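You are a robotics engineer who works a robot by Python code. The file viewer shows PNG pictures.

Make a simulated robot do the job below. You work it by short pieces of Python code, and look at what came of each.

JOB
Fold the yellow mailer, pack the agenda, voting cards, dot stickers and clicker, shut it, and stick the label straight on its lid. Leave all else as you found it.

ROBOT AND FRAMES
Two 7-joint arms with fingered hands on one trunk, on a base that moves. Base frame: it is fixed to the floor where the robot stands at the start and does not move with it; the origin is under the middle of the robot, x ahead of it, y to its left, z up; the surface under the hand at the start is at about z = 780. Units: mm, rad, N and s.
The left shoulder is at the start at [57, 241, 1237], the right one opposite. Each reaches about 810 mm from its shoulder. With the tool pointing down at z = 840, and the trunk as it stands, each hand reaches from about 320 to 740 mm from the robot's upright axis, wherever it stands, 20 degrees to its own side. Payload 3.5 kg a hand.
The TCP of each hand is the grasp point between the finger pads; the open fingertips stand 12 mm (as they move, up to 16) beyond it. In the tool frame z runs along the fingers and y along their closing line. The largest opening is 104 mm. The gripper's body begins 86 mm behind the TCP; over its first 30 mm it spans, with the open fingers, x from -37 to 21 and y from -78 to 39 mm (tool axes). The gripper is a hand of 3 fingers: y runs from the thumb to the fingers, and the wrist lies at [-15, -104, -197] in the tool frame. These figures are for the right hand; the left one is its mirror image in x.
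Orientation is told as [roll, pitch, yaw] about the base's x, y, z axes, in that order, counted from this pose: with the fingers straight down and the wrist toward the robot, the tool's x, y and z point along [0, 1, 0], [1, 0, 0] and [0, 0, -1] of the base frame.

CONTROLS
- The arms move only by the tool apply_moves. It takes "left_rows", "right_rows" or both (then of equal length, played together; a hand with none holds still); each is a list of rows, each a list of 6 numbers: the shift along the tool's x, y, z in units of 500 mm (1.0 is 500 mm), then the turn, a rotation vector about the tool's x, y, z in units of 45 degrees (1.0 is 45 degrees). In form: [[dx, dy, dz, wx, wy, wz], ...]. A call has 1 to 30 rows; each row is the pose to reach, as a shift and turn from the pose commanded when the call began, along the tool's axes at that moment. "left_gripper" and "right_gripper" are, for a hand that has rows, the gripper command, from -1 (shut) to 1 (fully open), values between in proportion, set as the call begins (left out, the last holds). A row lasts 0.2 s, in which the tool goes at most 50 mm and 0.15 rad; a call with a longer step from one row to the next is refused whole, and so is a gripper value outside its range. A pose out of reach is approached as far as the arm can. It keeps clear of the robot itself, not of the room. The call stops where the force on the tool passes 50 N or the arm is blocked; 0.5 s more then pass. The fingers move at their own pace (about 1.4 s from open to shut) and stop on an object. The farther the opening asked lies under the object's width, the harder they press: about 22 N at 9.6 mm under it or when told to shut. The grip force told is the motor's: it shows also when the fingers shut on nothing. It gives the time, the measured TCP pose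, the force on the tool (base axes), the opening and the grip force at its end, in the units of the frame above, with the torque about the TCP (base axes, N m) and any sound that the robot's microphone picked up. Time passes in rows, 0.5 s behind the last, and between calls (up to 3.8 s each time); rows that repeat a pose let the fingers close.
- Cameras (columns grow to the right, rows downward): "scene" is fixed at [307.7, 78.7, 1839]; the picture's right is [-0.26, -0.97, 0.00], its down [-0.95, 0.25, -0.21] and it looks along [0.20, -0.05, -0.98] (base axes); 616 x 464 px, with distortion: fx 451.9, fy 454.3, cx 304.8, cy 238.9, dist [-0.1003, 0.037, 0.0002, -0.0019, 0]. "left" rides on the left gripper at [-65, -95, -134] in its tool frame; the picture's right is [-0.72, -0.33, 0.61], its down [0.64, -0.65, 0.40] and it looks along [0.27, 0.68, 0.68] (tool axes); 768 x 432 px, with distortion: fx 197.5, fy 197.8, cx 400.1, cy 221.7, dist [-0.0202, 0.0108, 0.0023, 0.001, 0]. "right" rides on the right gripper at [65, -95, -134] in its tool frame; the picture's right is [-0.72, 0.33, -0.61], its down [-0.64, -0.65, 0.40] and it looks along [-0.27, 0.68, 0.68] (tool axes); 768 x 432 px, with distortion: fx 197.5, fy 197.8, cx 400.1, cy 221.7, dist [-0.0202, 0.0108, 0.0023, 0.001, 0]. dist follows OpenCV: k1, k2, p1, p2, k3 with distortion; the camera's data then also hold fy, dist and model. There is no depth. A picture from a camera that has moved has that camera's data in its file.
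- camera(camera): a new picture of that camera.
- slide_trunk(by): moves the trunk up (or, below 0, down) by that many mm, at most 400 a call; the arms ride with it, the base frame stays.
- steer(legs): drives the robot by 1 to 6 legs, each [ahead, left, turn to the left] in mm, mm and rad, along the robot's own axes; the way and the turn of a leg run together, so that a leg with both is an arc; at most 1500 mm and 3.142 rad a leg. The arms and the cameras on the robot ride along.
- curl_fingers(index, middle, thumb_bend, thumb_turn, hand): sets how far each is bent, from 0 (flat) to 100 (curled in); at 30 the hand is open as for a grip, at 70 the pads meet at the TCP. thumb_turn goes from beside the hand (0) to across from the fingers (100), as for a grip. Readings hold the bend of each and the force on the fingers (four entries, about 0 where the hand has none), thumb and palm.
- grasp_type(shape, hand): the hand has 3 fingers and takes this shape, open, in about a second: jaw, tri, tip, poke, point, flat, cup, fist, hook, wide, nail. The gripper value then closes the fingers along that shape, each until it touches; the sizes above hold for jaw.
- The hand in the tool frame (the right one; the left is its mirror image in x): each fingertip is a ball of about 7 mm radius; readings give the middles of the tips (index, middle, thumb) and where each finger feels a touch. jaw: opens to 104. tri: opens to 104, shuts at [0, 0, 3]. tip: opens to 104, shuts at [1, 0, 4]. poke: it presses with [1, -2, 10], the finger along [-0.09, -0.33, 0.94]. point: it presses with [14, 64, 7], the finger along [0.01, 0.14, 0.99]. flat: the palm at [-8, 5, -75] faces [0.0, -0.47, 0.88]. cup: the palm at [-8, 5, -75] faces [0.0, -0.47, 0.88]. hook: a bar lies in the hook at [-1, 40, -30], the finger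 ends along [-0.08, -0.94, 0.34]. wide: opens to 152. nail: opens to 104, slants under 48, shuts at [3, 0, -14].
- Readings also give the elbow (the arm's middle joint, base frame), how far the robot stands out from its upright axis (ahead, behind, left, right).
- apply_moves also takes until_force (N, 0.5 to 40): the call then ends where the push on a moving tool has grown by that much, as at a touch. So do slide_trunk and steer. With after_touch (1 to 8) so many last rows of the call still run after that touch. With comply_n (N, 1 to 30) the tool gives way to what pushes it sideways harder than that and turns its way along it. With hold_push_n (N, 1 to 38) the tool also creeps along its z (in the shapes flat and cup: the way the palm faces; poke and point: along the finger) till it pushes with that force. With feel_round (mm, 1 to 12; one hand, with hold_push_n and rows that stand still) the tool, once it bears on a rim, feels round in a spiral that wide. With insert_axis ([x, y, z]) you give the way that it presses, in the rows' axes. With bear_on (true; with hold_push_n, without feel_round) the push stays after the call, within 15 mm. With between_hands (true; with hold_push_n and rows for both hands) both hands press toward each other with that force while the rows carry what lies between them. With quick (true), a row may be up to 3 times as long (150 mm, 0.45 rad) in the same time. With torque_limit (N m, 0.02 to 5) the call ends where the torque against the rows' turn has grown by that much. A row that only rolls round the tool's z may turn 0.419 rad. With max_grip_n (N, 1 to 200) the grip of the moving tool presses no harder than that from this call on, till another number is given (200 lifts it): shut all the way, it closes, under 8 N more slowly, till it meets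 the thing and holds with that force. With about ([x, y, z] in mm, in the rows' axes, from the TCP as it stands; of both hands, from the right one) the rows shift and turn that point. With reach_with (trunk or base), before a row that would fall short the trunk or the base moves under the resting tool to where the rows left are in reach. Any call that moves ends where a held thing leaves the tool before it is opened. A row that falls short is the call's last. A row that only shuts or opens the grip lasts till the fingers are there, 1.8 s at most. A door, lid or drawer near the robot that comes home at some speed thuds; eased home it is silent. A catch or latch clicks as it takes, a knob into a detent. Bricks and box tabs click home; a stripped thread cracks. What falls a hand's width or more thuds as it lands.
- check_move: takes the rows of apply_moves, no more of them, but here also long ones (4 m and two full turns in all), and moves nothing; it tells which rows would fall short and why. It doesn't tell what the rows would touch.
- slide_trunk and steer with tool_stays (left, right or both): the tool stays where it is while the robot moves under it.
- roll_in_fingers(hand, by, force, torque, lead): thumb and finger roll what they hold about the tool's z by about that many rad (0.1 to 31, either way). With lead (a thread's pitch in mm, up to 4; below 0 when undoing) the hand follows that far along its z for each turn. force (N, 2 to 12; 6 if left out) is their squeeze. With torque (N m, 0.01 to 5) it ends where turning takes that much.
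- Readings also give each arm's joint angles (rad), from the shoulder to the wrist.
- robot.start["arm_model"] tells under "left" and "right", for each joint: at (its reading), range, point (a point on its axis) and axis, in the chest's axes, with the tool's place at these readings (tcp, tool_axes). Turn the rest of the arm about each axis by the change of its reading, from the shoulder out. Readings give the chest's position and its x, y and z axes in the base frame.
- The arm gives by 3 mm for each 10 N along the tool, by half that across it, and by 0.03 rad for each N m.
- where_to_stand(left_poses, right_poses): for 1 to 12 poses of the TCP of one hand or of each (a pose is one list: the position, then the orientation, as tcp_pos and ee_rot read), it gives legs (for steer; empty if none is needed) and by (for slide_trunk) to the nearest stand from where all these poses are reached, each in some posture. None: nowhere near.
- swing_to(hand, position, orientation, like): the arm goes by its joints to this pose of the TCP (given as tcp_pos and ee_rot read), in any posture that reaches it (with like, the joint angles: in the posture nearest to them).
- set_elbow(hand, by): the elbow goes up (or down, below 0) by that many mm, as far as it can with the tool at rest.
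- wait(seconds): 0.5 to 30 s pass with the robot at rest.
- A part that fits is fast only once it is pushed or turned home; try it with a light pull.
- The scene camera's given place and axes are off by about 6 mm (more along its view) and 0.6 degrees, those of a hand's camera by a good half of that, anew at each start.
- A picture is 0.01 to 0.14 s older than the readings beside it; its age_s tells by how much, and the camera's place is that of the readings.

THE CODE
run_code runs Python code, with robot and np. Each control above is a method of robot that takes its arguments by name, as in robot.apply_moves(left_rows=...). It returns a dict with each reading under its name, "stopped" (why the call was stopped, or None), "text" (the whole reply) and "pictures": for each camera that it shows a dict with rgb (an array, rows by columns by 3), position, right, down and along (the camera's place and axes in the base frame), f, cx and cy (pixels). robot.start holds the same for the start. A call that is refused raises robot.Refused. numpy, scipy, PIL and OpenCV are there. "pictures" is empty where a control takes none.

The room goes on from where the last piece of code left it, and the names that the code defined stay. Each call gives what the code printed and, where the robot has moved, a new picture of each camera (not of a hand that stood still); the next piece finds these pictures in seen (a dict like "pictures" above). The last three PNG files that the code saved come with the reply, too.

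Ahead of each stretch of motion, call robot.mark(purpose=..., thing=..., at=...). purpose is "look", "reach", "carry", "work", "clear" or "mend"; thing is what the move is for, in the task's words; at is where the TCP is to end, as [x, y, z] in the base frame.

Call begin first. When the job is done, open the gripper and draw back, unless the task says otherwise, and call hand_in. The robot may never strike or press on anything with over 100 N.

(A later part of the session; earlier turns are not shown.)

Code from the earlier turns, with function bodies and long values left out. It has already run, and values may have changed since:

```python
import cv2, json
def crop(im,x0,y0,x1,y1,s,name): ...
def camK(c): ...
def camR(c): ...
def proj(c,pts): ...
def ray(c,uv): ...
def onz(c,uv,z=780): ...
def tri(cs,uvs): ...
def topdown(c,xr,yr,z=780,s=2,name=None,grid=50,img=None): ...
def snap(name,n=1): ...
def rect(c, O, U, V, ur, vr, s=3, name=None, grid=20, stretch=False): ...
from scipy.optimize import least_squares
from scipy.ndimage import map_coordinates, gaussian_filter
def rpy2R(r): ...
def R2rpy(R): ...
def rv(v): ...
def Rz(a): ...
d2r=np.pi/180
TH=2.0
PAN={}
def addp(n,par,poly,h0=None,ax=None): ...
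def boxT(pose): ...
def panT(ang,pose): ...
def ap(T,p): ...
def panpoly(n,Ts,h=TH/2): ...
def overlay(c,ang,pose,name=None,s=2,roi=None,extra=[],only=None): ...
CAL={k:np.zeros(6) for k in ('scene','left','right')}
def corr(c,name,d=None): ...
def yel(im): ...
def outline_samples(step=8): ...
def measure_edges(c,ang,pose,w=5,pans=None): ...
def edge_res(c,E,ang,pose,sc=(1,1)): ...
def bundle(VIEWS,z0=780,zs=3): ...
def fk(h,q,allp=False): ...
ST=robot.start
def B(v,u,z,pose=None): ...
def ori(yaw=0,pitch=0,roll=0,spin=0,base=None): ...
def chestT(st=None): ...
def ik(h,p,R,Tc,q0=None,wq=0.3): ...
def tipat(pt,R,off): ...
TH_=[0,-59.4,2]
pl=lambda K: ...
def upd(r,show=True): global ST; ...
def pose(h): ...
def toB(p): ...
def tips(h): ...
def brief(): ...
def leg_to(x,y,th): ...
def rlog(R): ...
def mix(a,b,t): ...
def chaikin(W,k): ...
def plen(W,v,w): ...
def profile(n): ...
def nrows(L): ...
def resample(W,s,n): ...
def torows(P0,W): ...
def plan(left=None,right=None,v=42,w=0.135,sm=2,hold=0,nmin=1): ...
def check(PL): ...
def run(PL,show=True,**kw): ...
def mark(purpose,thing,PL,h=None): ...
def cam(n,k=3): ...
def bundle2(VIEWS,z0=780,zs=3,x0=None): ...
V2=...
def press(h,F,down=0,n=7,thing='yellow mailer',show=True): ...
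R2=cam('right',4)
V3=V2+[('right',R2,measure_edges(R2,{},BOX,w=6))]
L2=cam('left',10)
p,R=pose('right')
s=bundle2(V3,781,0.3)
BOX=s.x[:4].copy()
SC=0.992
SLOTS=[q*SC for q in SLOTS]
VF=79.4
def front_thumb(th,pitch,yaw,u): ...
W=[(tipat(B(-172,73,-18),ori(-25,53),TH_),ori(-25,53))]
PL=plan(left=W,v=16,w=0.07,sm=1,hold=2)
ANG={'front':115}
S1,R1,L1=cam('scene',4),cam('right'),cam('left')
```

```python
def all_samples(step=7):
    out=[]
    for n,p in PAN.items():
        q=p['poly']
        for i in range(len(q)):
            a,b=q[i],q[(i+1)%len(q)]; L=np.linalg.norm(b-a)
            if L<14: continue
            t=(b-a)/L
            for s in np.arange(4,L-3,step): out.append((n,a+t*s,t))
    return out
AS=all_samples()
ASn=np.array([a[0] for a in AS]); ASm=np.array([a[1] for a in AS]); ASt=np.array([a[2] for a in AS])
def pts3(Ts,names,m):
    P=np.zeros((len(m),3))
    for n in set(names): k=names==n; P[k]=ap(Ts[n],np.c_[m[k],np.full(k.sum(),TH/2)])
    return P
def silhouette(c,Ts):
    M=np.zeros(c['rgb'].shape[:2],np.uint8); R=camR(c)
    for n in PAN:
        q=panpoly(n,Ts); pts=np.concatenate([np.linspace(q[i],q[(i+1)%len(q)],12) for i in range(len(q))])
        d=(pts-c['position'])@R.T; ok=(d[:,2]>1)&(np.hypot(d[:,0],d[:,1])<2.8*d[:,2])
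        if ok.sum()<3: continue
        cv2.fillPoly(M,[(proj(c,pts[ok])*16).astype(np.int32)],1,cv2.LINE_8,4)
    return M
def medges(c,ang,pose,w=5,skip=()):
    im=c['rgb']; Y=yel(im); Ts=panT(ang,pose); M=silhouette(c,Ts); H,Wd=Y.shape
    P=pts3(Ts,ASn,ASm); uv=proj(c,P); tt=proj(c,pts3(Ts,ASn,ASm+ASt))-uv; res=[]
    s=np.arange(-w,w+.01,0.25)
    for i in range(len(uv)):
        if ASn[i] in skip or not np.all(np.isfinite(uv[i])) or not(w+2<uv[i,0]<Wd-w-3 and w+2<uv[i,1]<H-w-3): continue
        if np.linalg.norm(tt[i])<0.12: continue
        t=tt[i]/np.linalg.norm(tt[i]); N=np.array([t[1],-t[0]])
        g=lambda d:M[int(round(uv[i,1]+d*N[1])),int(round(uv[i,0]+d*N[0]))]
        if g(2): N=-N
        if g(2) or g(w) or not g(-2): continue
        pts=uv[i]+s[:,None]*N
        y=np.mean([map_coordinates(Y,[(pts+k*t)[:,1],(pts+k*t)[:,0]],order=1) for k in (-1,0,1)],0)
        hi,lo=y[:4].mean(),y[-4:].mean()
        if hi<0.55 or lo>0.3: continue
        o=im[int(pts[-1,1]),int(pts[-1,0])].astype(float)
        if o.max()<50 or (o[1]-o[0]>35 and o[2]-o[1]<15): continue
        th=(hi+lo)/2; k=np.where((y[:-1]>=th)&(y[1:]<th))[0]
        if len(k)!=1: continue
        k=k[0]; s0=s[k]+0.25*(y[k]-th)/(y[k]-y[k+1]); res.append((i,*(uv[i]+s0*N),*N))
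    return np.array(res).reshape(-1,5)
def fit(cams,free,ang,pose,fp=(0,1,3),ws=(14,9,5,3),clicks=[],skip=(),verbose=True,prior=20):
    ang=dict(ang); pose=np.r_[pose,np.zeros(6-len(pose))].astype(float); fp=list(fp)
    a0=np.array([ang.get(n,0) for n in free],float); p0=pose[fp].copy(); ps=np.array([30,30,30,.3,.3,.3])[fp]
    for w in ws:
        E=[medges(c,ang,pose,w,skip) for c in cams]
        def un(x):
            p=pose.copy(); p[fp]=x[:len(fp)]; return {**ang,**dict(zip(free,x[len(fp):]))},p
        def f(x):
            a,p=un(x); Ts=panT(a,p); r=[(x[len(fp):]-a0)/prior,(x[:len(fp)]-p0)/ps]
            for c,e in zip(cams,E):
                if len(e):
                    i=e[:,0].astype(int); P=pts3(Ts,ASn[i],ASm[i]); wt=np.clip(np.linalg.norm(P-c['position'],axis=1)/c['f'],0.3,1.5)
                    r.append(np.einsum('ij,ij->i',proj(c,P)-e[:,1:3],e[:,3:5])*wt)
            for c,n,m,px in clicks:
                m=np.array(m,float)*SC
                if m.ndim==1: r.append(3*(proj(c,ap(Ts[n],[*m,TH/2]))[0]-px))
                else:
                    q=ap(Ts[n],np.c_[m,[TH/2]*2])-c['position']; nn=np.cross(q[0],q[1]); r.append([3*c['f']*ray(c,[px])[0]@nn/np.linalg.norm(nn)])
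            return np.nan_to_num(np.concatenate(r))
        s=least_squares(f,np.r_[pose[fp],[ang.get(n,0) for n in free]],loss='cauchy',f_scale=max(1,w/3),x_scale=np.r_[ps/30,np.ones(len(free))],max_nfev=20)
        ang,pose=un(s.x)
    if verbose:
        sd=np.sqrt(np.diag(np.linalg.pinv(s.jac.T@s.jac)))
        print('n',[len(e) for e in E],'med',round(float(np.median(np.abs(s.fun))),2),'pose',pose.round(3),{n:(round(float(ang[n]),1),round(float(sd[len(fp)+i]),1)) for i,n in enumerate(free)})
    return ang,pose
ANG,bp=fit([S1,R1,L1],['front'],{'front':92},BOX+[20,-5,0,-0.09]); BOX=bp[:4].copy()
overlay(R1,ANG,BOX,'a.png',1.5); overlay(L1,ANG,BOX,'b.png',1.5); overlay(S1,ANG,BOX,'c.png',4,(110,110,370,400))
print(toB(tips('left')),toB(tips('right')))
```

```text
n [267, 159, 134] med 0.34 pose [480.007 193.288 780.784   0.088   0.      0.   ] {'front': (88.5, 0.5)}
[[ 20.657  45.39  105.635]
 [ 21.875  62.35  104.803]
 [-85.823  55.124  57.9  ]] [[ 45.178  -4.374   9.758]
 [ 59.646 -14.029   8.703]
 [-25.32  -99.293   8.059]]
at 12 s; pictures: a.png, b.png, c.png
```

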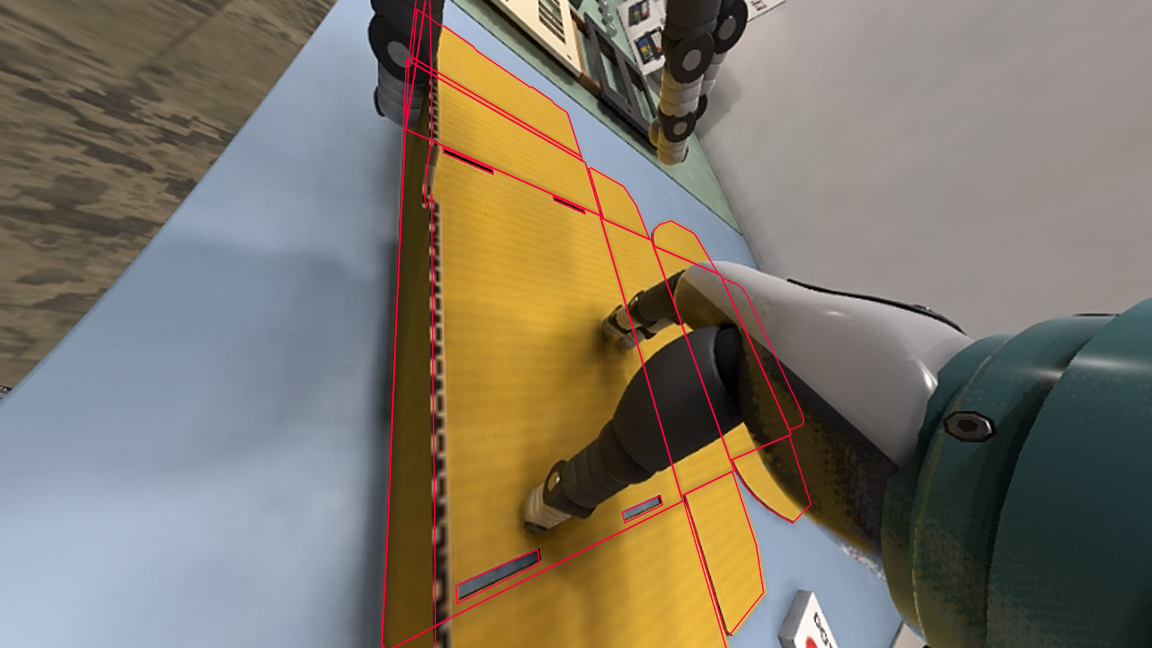

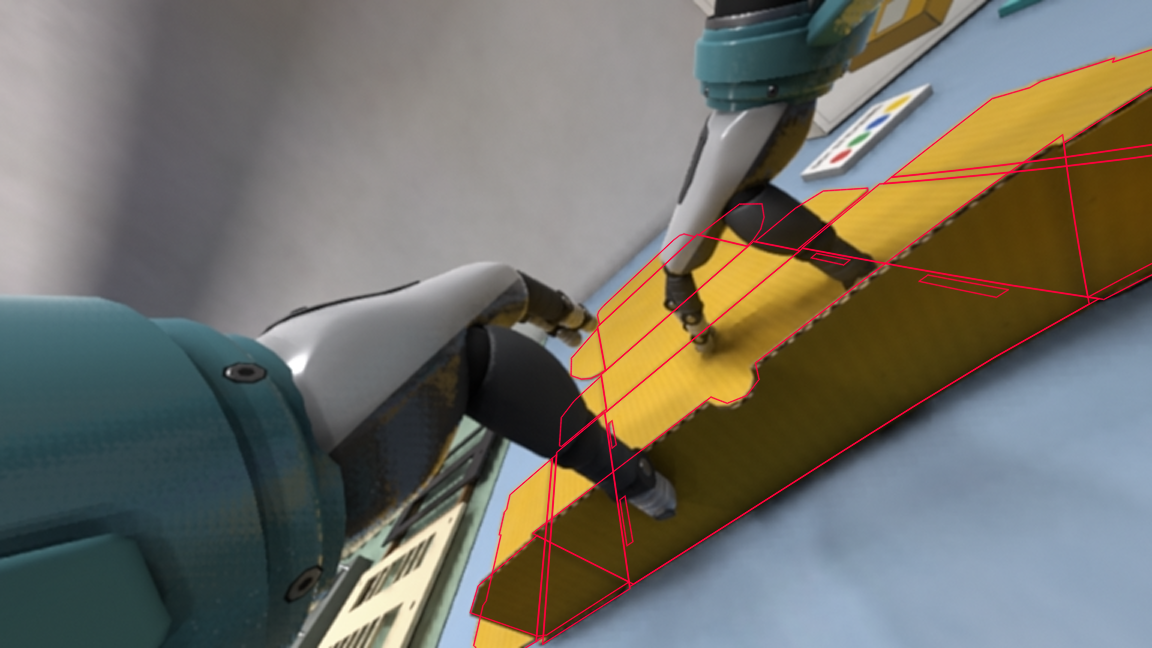

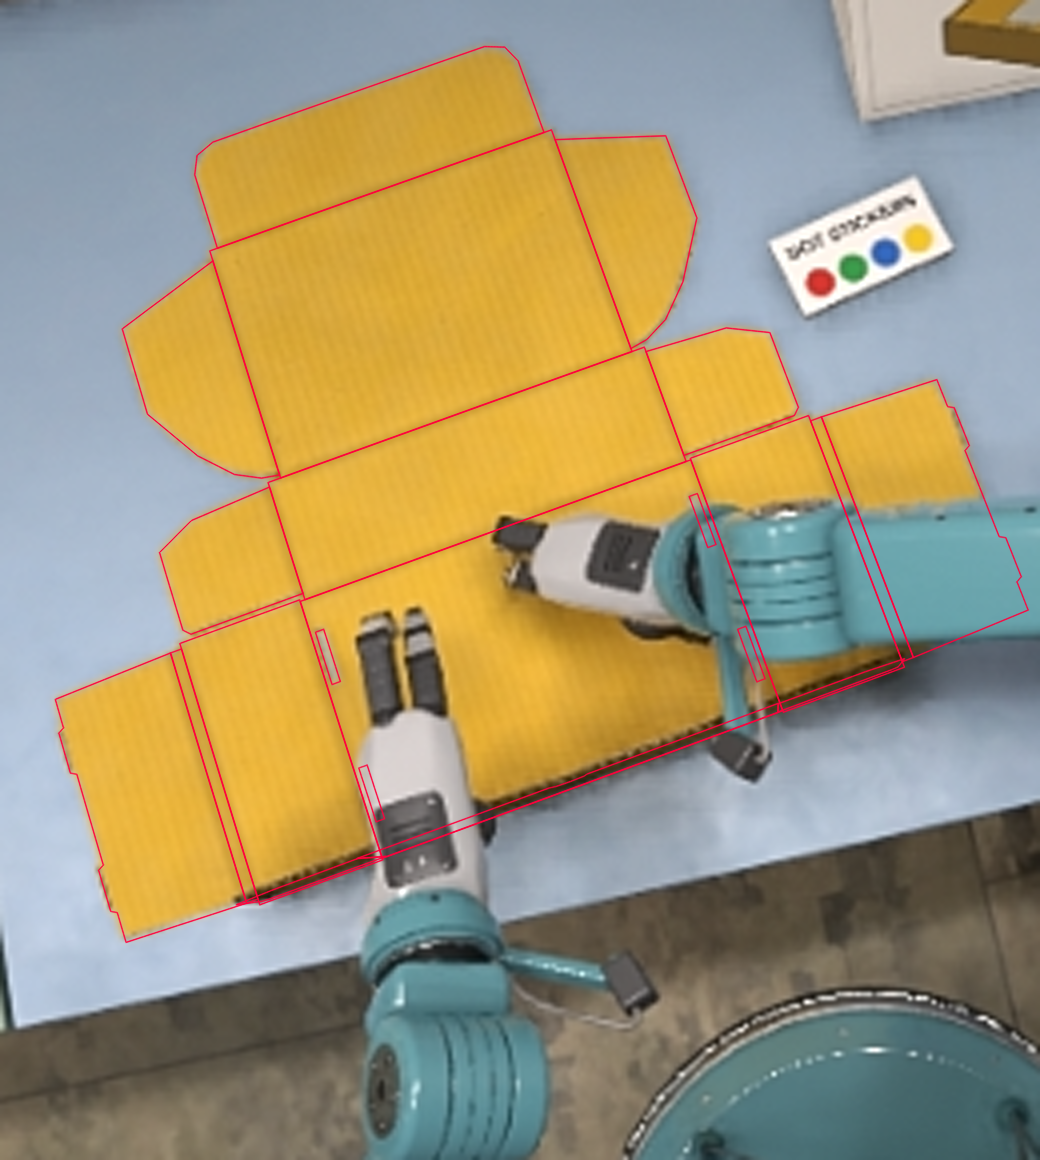

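```python
r=press('right',17,down=0,n=4)
W=[]
for th in np.arange(92,119,3.25):
    W.append(front_thumb(th,25,np.interp(th,[92,118],[-2.5,0]),np.interp(th,[92,118],[54,45])))
PL=plan(left=W,v=9,w=0.07,sm=1,hold=2); print(len(PL['left']))
mark('work','yellow mailer: front wall',PL)
r=run(PL)
def look(free,ang=None,pose=None,n=3,**kw):
    global S1,R1,L1,ANG,BOX,BP
    S1,R1,L1=cam('scene',n+1),cam('right',n),cam('left',n)
    ANG,BP=fit([S1,R1,L1],free,{**ANG,**(ang or {})},BOX if pose is None else pose,**kw)
    if len(kw.get('fp',(0,1,3)))<=3: BOX=BP[:4].copy()
def show(sr=(110,110,400,400),k=1.5):
    overlay(R1,ANG,BP,'a.png',k); overlay(L1,ANG,BP,'b.png',k); overlay(S1,ANG,BP,'c.png',3.5,sr)
look(['front'],{'front':116}); show()
```

```text
t 13.0 stopped: None {}
  l box [-34.4  54.6  82.4] rot [-0.   -0.44  0.04] F [-4.2, -1.5, -0.6] T [-0.03, 0.03, 0.0] open 96.6 grip 0.0 ff [0.1, 0.1, 0.1, 0.1, 3.2, 0.1] q [ 0.13  0.15 -0.65  1.95 -0.45 -0.96  0.65]
  r box [ 14.  -51.7  11.5] rot [-0.01 -0.03  0.97] F [0.5, -3.8, 20.0] T [0.4, -0.46, -0.13] open 95.9 grip 0.0 ff [0.0, 14.6, 0.1, 0.0, 4.7, 0.0] q [ 1.2   0.49 -1.73  1.46  0.77 -0.55  0.58]
  >> ["right joints allow a turn about the tool's z of: [1.571, -0.175]"]
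7
t 14.9 stopped: None {}
  l box [-6.1 46.5 83.4] rot [ 0.   -0.43  0.09] F [-2.4, 2.3, 0.3] T [0.05, 0.14, -0.11] open 94.5 grip 0.0 ff [0.0, 0.0, 0.0, 0.1, 2.9, 0.1] q [ 0.29  0.17 -0.77  1.85 -0.47 -1.06  0.81]
  r box [ 15.4 -51.8  11.9] rot [-0.01 -0.02  0.97] F [1.8, -2.8, 16.9] T [0.28, -0.3, -0.18] open 94.8 grip 0.0 ff [0.0, 11.5, 0.0, 0.1, 4.8, 0.0] q [ 1.21  0.48 -1.74  1.46  0.79 -0.56  0.58]
  >> ["left joints allow a turn about the tool's z of: [4.887, -0.349]"]
n [251, 179, 110] med 0.41 pose [483.222 195.492 780.784   0.07    0.      0.   ] {'front': (109.6, 0.6)}
at 16 s; pictures: scene, right, left, a.png, b.png, c.png
```

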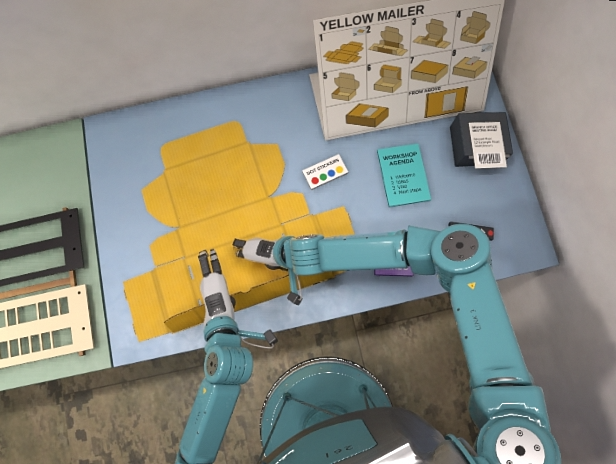

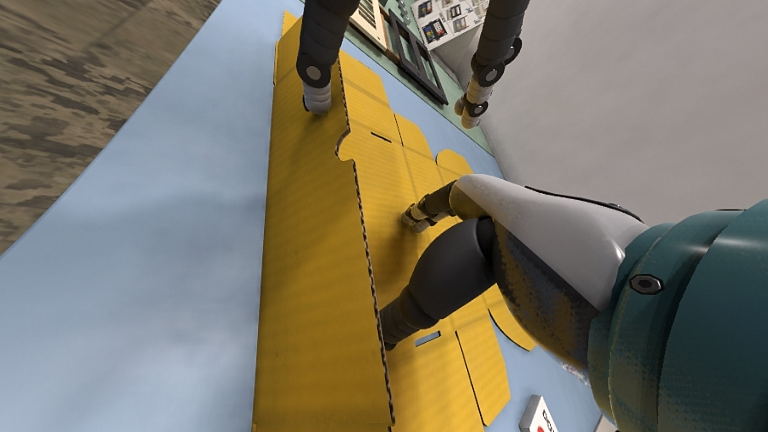

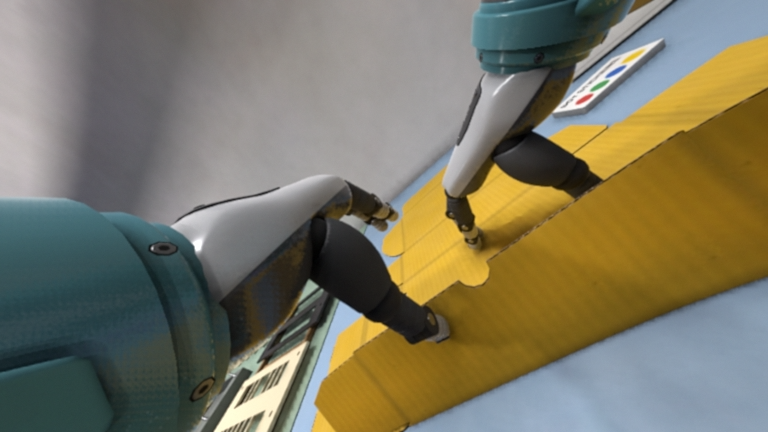

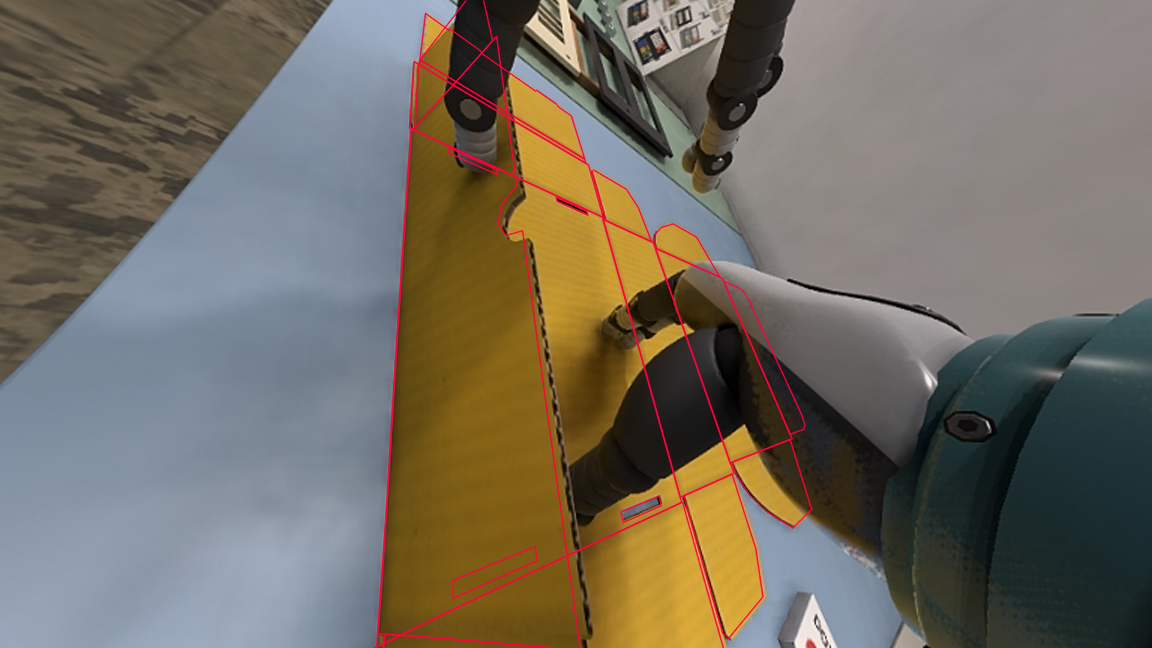

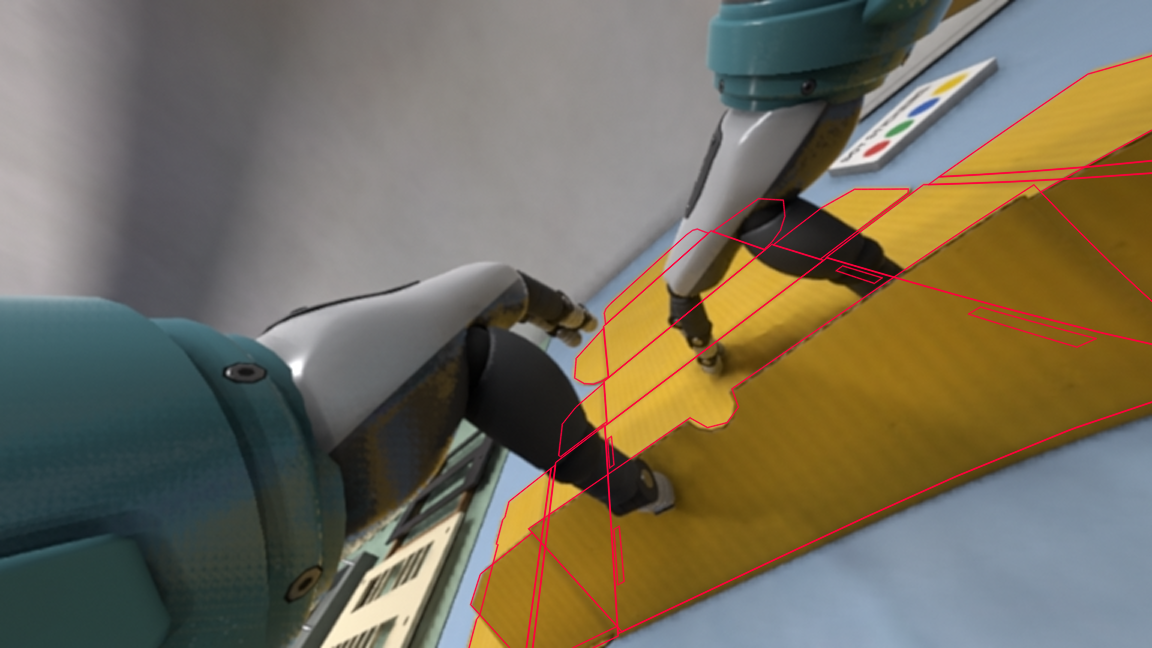

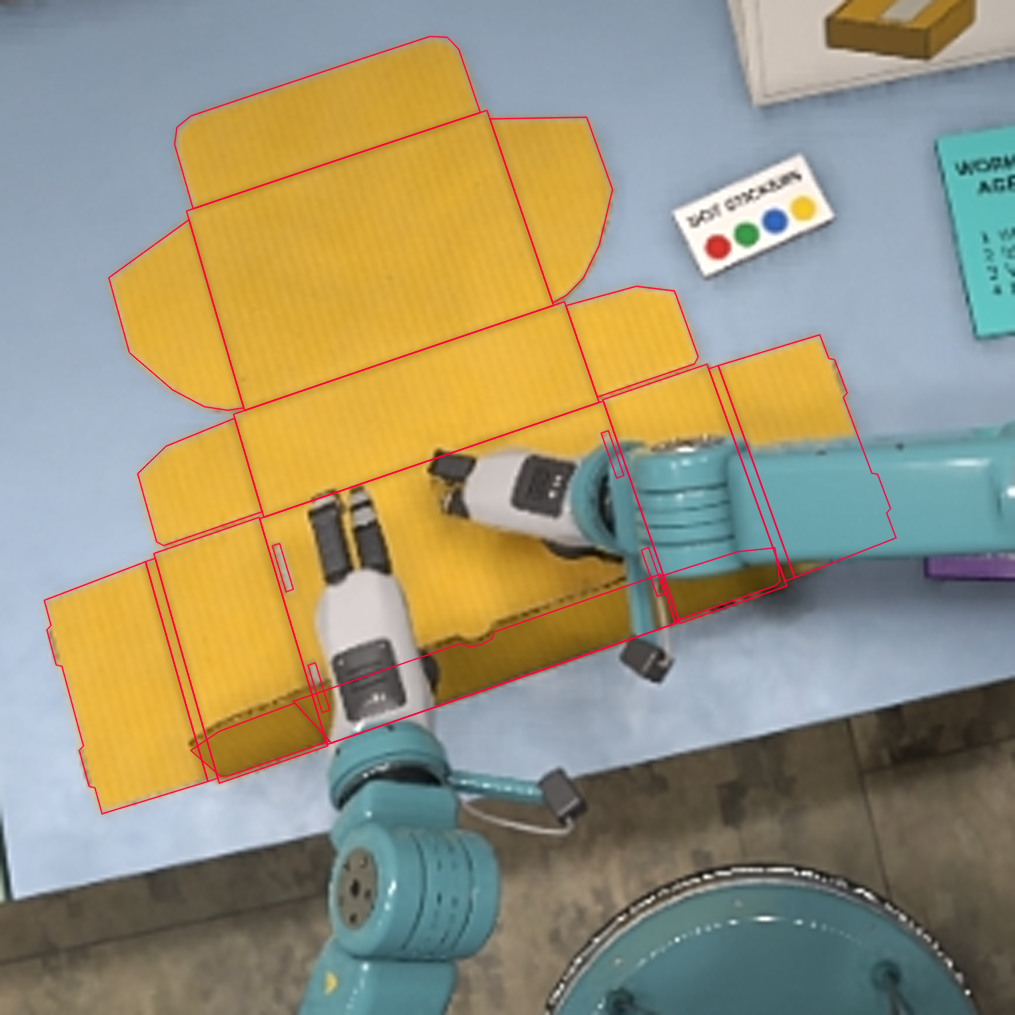

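```python
print(ST['left_fingertips'],ST['left_bend'],ST['right_fingertips'])
PL=plan(left=[(B(-45,40,72),ori(0,14)),(B(-82,32,50),ori(0,0))],v=25,hold=2)
mark('reach','yellow mailer: front wall',PL); r=run(PL)
look(['front'],{'front':85}); show()
e=onz(S1,[[113,366],[400,301],[540,268]],781); print(e)
```

```text
[[-5.6, 58.5, 2.9], [11.4, 58.5, 3.8], [-1.5, -57.4, 0.5]] [30.0, 30.0, 38.0, 97.0] [[6.0, 57.4, 3.0], [-10.9, 60.3, 3.9], [0.2, -57.4, 0.6]]
t 18.8 stopped: None {}
  l box [-78.3  28.9  48.4] rot [-0.   -0.01  0.07] F [0.2, -0.4, -1.0] T [0.0, 0.03, 0.02] open 99.2 grip 0.0 ff [0.0, 0.0, 0.0, 0.0, 0.1, 0.0] q [ 0.39  0.18 -0.84  1.89 -0.1  -1.46  0.76]
  r box [ 13.2 -53.1  12.1] rot [-0.01 -0.03  0.97] F [2.0, -1.7, 16.2] T [0.27, -0.32, -0.17] open 95.0 grip 0.0 ff [0.1, 11.7, 0.0, 0.1, 4.8, 0.0] q [ 1.21  0.48 -1.73  1.46  0.78 -0.56  0.58]
  >> ["left joints allow a turn about the tool's z of: [3.84, -0.698]"]
n [199, 94, 90] med 0.39 pose [482.665 195.198 780.784   0.068   0.      0.   ] {'front': (65.8, 0.7)}
[[ 351.599  538.641  781.   ]
 [ 322.517 -140.49   781.   ]
 [ 304.738 -492.695  781.   ]]
at 20 s; pictures: scene, left, a.png, b.png, c.png
```

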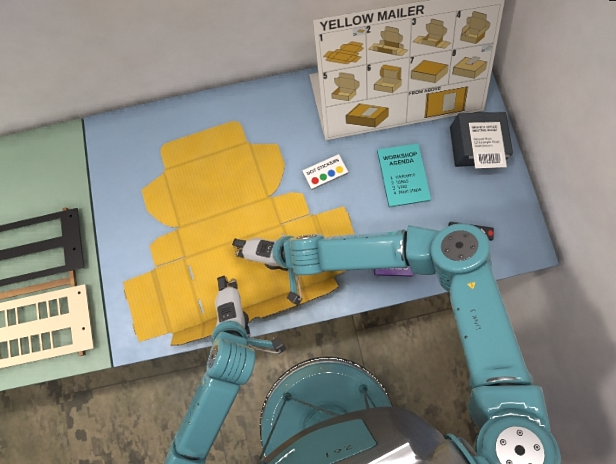

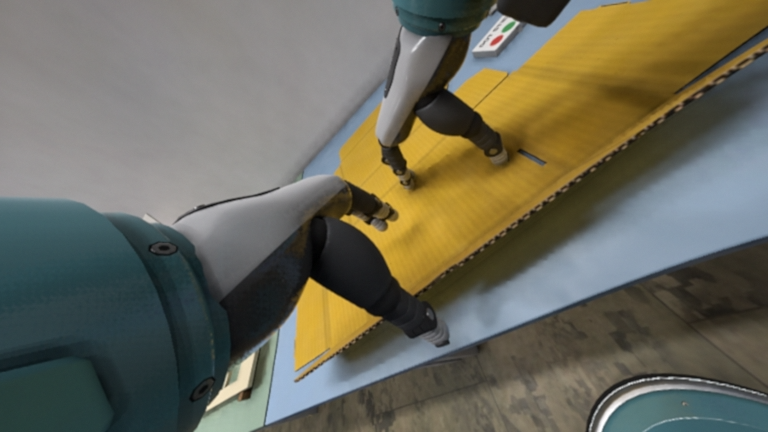

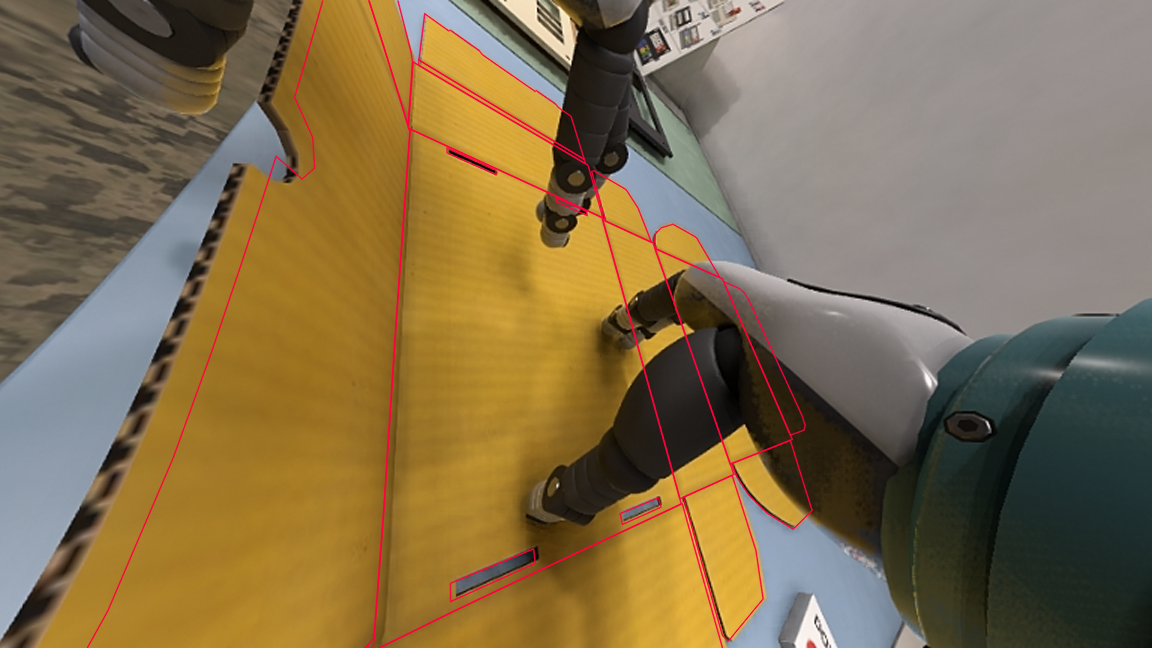

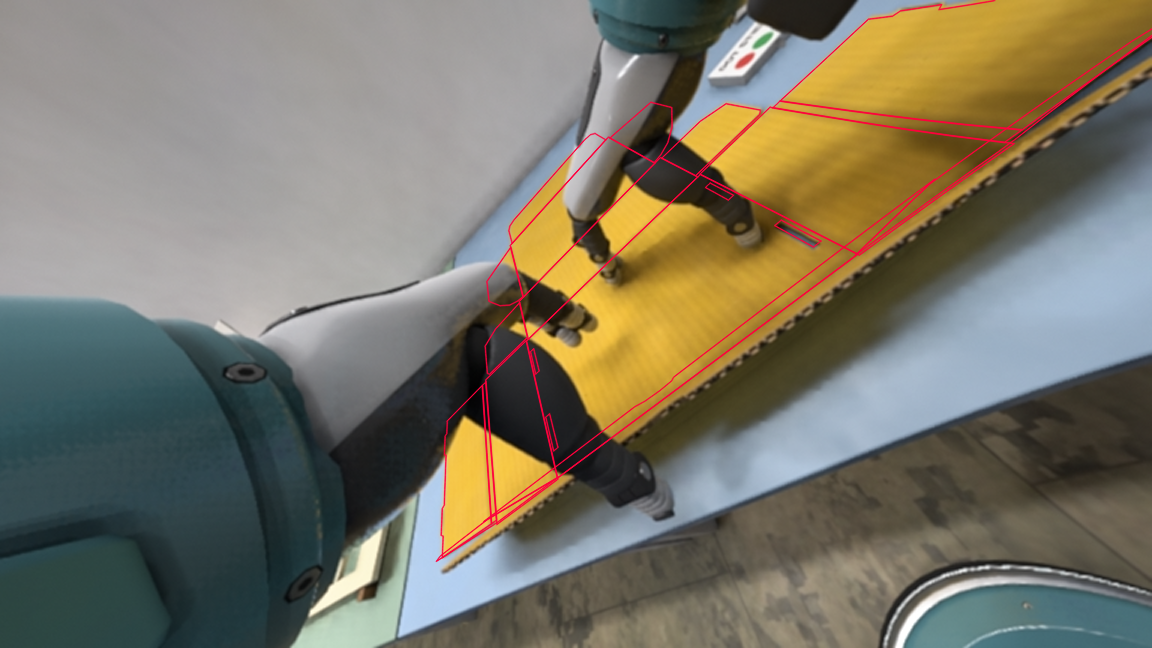

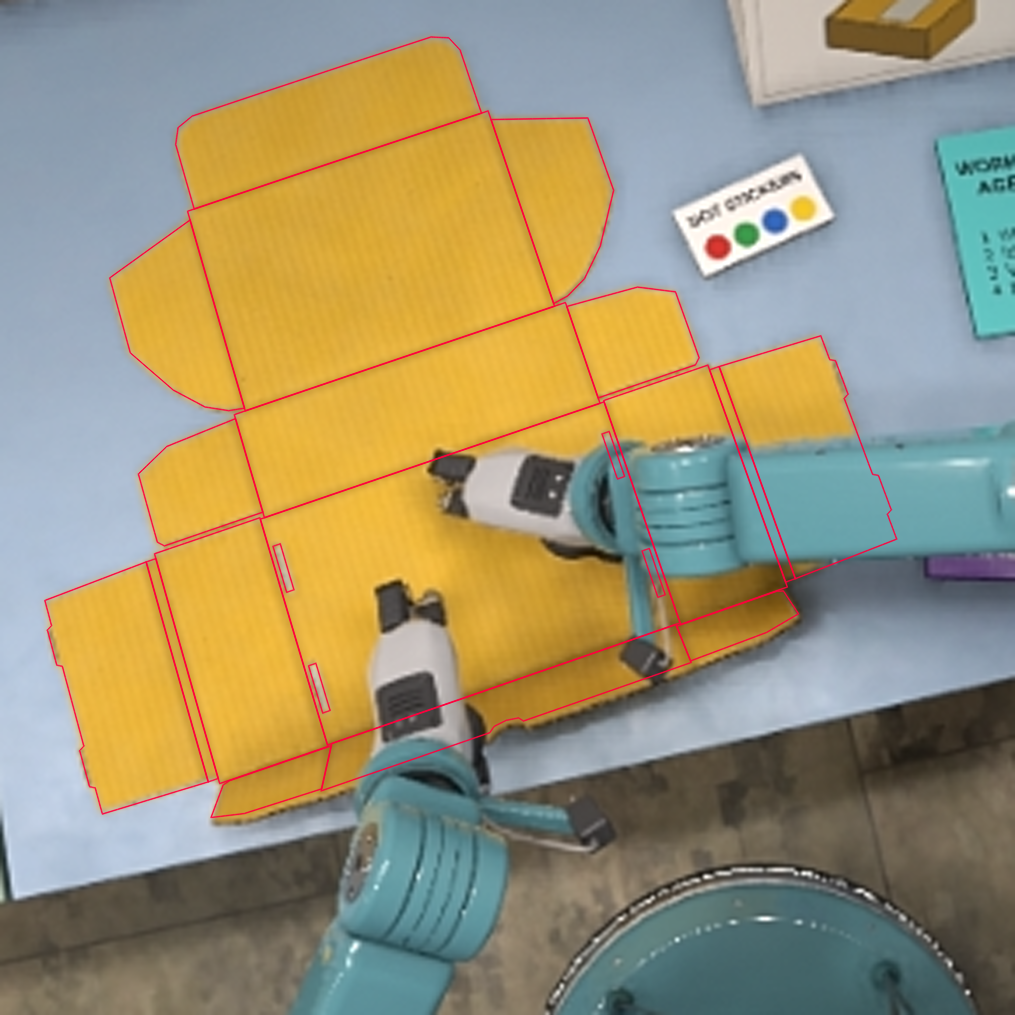

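```python
ANG,BP=fit([S1,R1,L1],['front'],{'front':60},BOX,ws=(6,4,3))
robot.mark(purpose='work',thing='yellow mailer',at=[float(x) for x in ST['right_tcp_pos']])
r=upd(robot.curl_fingers(hand='right',thumb_turn=0,thumb_bend=10))
r=press('right',15,down=0,n=4); print(ST['right_fingertips'],ST['right_bend'])
look(['front'],{'front':60},ws=(6,4,3))
overlay(R1,ANG,BP,'a.png',1.5); crop(L1['rgb'],330,0,600,220,4,'b.png'); overlay(S1,ANG,BP,'c.png',3.5,(110,110,400,400))
```

```text
n [229, 94, 82] med 0.33 pose [482.727 195.423 780.784   0.068   0.      0.   ] {'front': (60.5, 0.3)}
t 21.3 stopped: None {}
  l box [-77.7  29.1  48.5] rot [-0.   -0.01  0.07] F [0.2, 1.0, -0.6] T [-0.04, 0.0, 0.02] open 99.2 grip 0.0 ff [0.0, 0.0, 0.1, 0.1, 0.1, 0.1] q [ 0.39  0.18 -0.84  1.89 -0.1  -1.46  0.76]
  r box [ 12.8 -53.4   7.5] rot [-0.01 -0.03  0.97] F [0.2, -2.6, 13.2] T [0.57, -0.49, -0.11] open 125.2 grip 6.8 ff [0.5, 12.0, 0.0, 0.0, 0.0, 0.0] q [ 1.2   0.49 -1.73  1.46  0.77 -0.54  0.58]
t 22.6 stopped: None {}
  l box [-77.8  29.1  48.5] rot [-0.   -0.01  0.07] F [-0.4, 0.0, 0.5] T [-0.02, -0.02, -0.01] open 99.2 grip 0.1 ff [0.0, 0.0, 0.1, 0.0, 0.0, 0.1] q [ 0.39  0.18 -0.84  1.89 -0.1  -1.46  0.76]
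  r box [ 13.1 -53.1   7.2] rot [-0.01 -0.04  0.97] F [-0.6, -3.3, 15.1] T [0.67, -0.63, -0.09] open 139.5 grip 7.0 ff [0.5, 13.6, 0.0, 0.1, 0.1, 0.0] q [ 1.19  0.49 -1.73  1.46  0.77 -0.54  0.58]
  >> ["right joints allow a turn about the tool's z of: [1.396, -0.175]"]
[[6.6, 58.0, 3.0], [-10.9, 60.7, 2.3], [83.3, -68.2, -40.6]] [30.0, 29.0, 3.0, 40.0]
n [229, 95, 81] med 0.31 pose [482.647 195.159 780.784   0.069   0.      0.   ] {'front': (59.9, 0.3)}
at 23 s; pictures: scene, right, a.png, b.png, c.png
```

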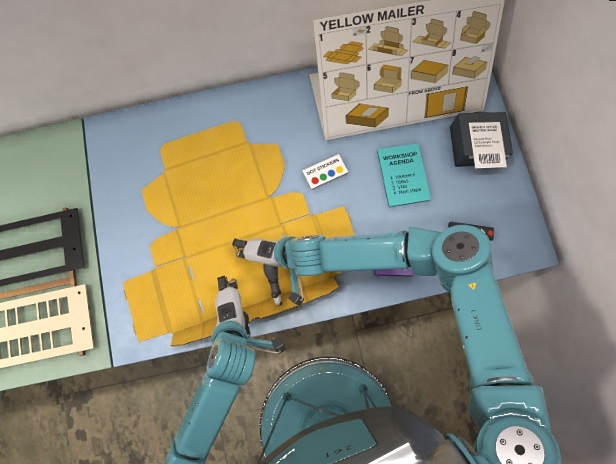

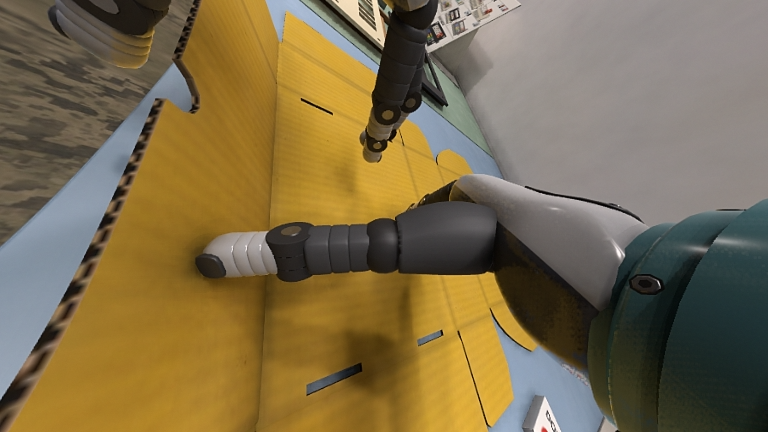

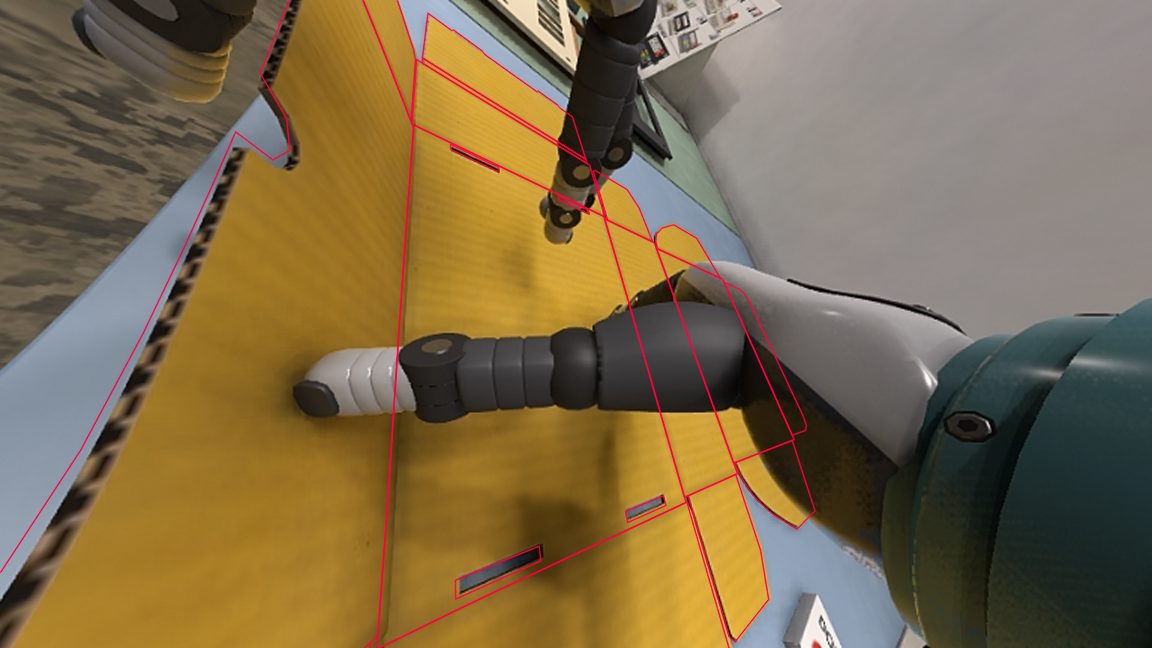

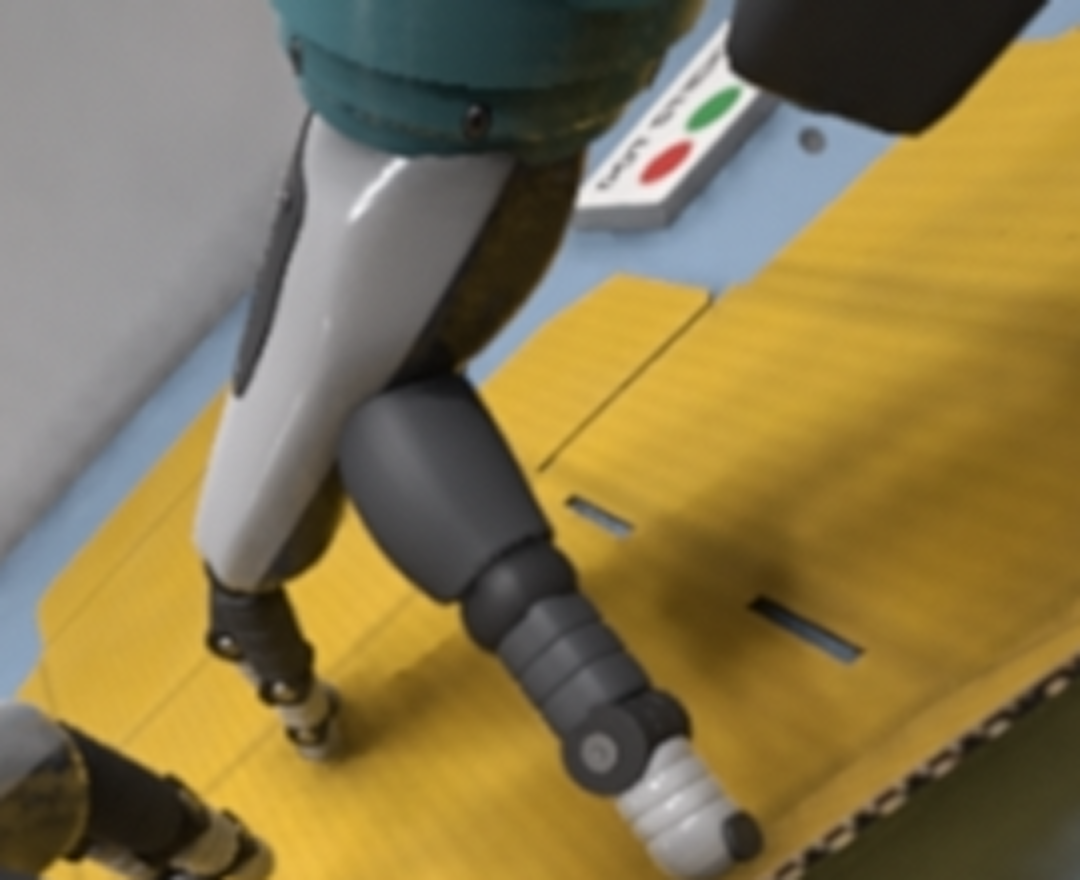

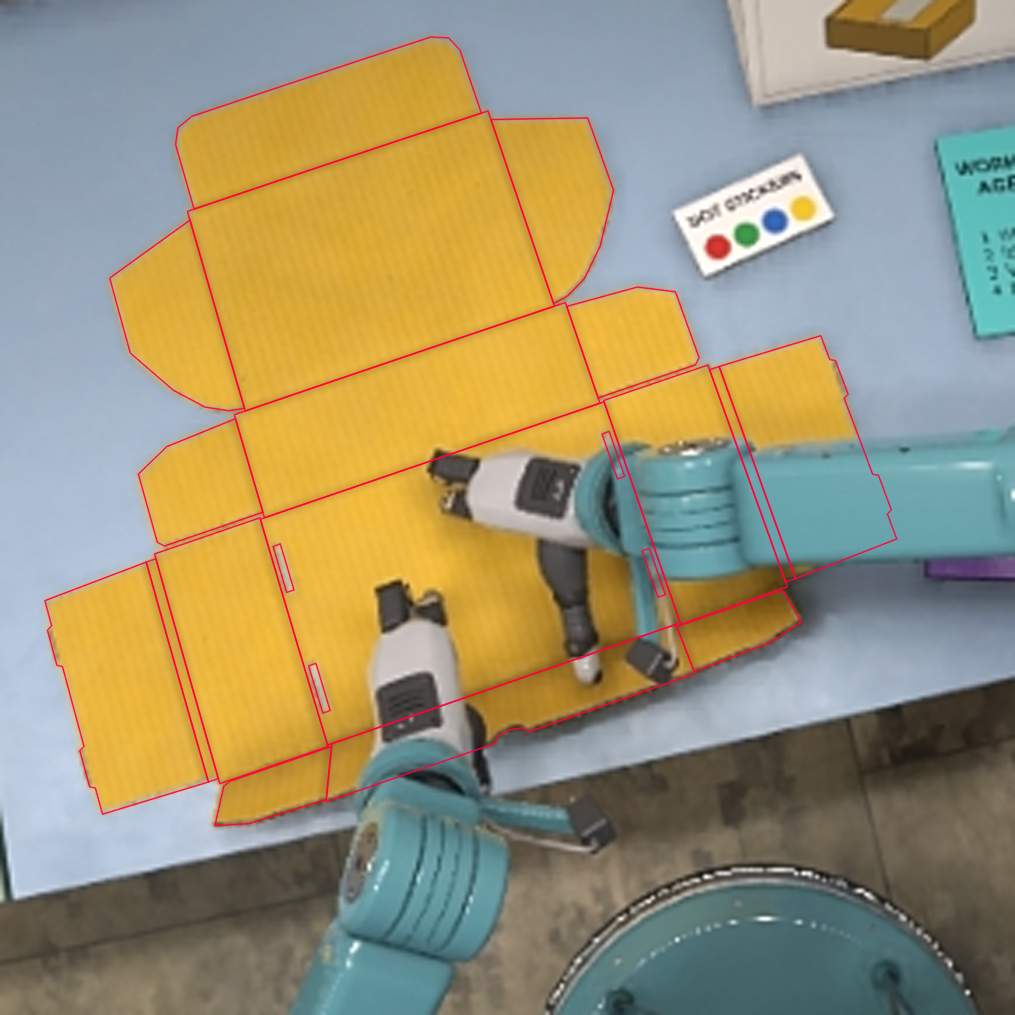

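```python
robot.mark(purpose='mend',thing='yellow mailer',at=[float(x) for x in ST['right_tcp_pos']])
r=upd(robot.curl_fingers(hand='right',thumb_turn=0,thumb_bend=65)); print(ST['right_fingertips'],ST['right_bend'],toB(tips('right')))
L1=cam('left'); crop(L1['rgb'],330,0,600,220,4,'b.png')
```

```text
t 24.0 stopped: None {}
  l box [-77.7  29.1  48.5] rot [-0.   -0.01  0.07] F [1.0, -0.3, -0.6] T [-0.03, 0.0, 0.04] open 99.2 grip 0.0 ff [0.0, 0.0, 0.0, 0.1, 0.0, 0.1] q [ 0.39  0.18 -0.84  1.89 -0.1  -1.46  0.76]
  r box [ 13.1 -53.1   7.2] rot [-0.01 -0.04  0.97] F [-0.6, -2.7, 13.6] T [0.65, -0.62, -0.1] open 104.6 grip 6.7 ff [0.6, 13.7, 0.0, 0.0, 0.0, 0.0] q [ 1.19  0.49 -1.73  1.46  0.77 -0.54  0.58]
[[6.6, 58.0, 3.0], [-10.9, 60.7, 2.3], [93.9, -3.2, -50.3]] [30.0, 29.0, 38.0, 18.0] [[ 43.972  -3.438   6.434]
 [ 59.352 -12.19    7.361]
 [-64.005   1.307  56.695]]
at 24 s; pictures: scene, right, b.png
```

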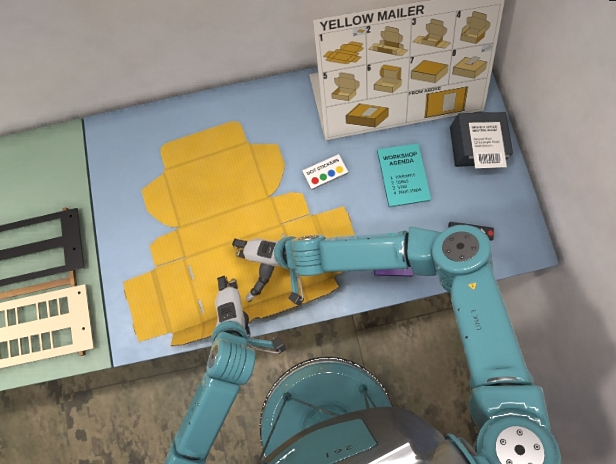

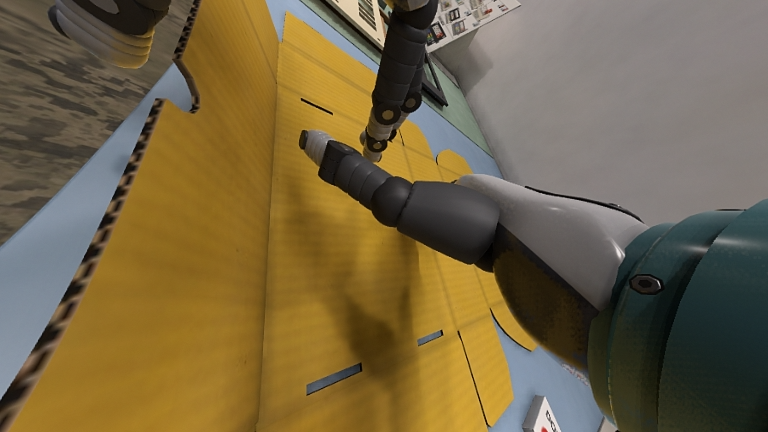

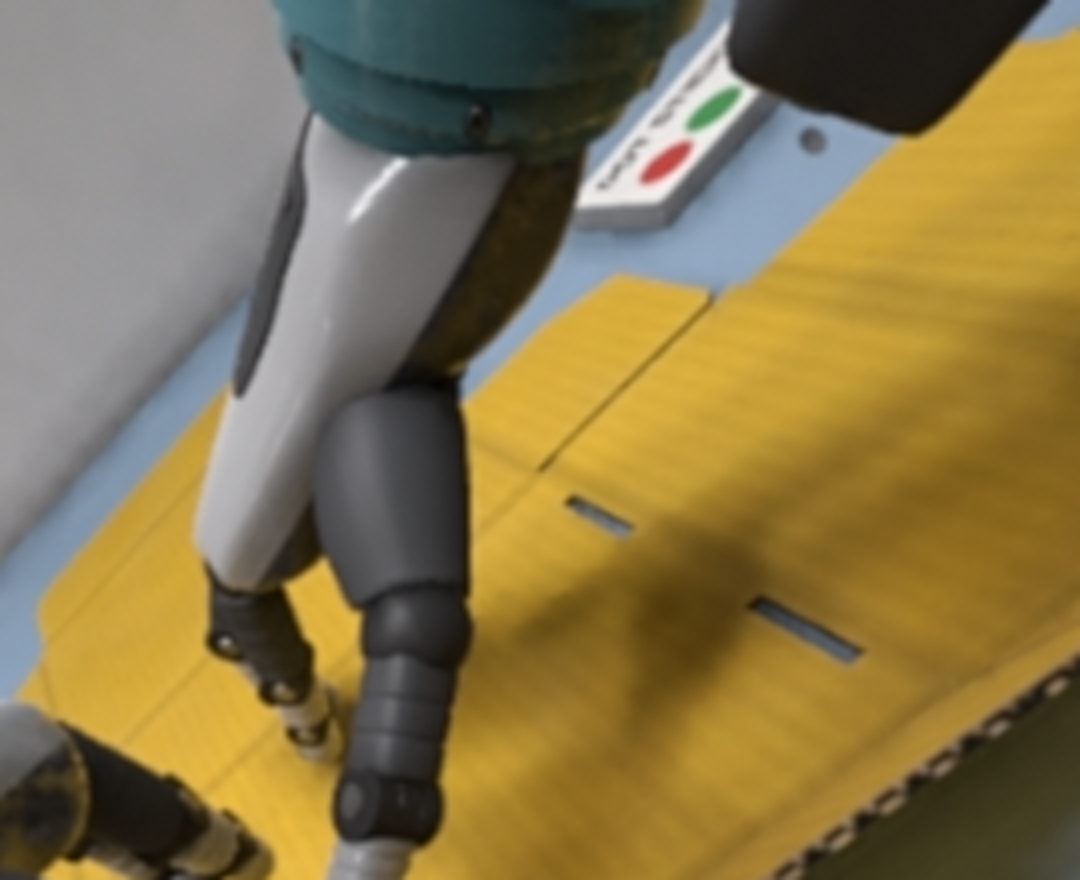

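```python
W=[(tipat(B(-133,58,43),ori(0,10),TH_),ori(0,10))]+[front_thumb(th,25,-5,68) for th in (58,64,70)]
PL=plan(left=W,v=25,sm=1,hold=2); print(len(PL['left']))
mark('work','yellow mailer: front wall',PL); r=run(PL)
print(ST['right_fingertips'],ST['right_bend'],toB(tips('right')),toB(tips('left')))
L1=cam('left'); crop(L1['rgb'],330,0,600,220,4,'b.png')
```

```text
7
t 25.9 stopped: None {}
  l box [-60.7  65.1  81.3] rot [-0.   -0.43 -0.01] F [-1.0, -0.9, -0.2] T [-0.03, 0.01, 0.04] open 104.0 grip 0.0 ff [0.0, 0.0, 0.1, 0.1, 1.0, 0.0] q [ 0.25  0.42 -0.87  2.05 -0.4  -1.04  0.91]
  r box [ 13.1 -53.1   7.1] rot [-0.01 -0.04  0.97] F [0.1, -3.0, 13.9] T [0.63, -0.62, -0.07] open 111.4 grip 7.1 ff [0.7, 13.3, 0.1, 0.0, 0.0, 0.0] q [ 1.19  0.49 -1.73  1.46  0.77 -0.54  0.58]
  >> ["left joints allow a turn about the tool's z of: [5.236, -0.873]"]
[[6.2, 60.1, 3.1], [-10.9, 60.7, 2.3], [98.0, -3.1, -57.9]] [30.0, 29.0, 34.0, 17.0] [[ 45.589  -2.037   6.318]
 [ 59.352 -12.19    7.261]
 [-67.385   3.728  64.164]] [[  -7.038   55.095  103.245]
 [  -5.268   72.004  102.382]
 [-114.636   69.33    55.324]]
at 26 s; pictures: scene, right, left, b.png
```

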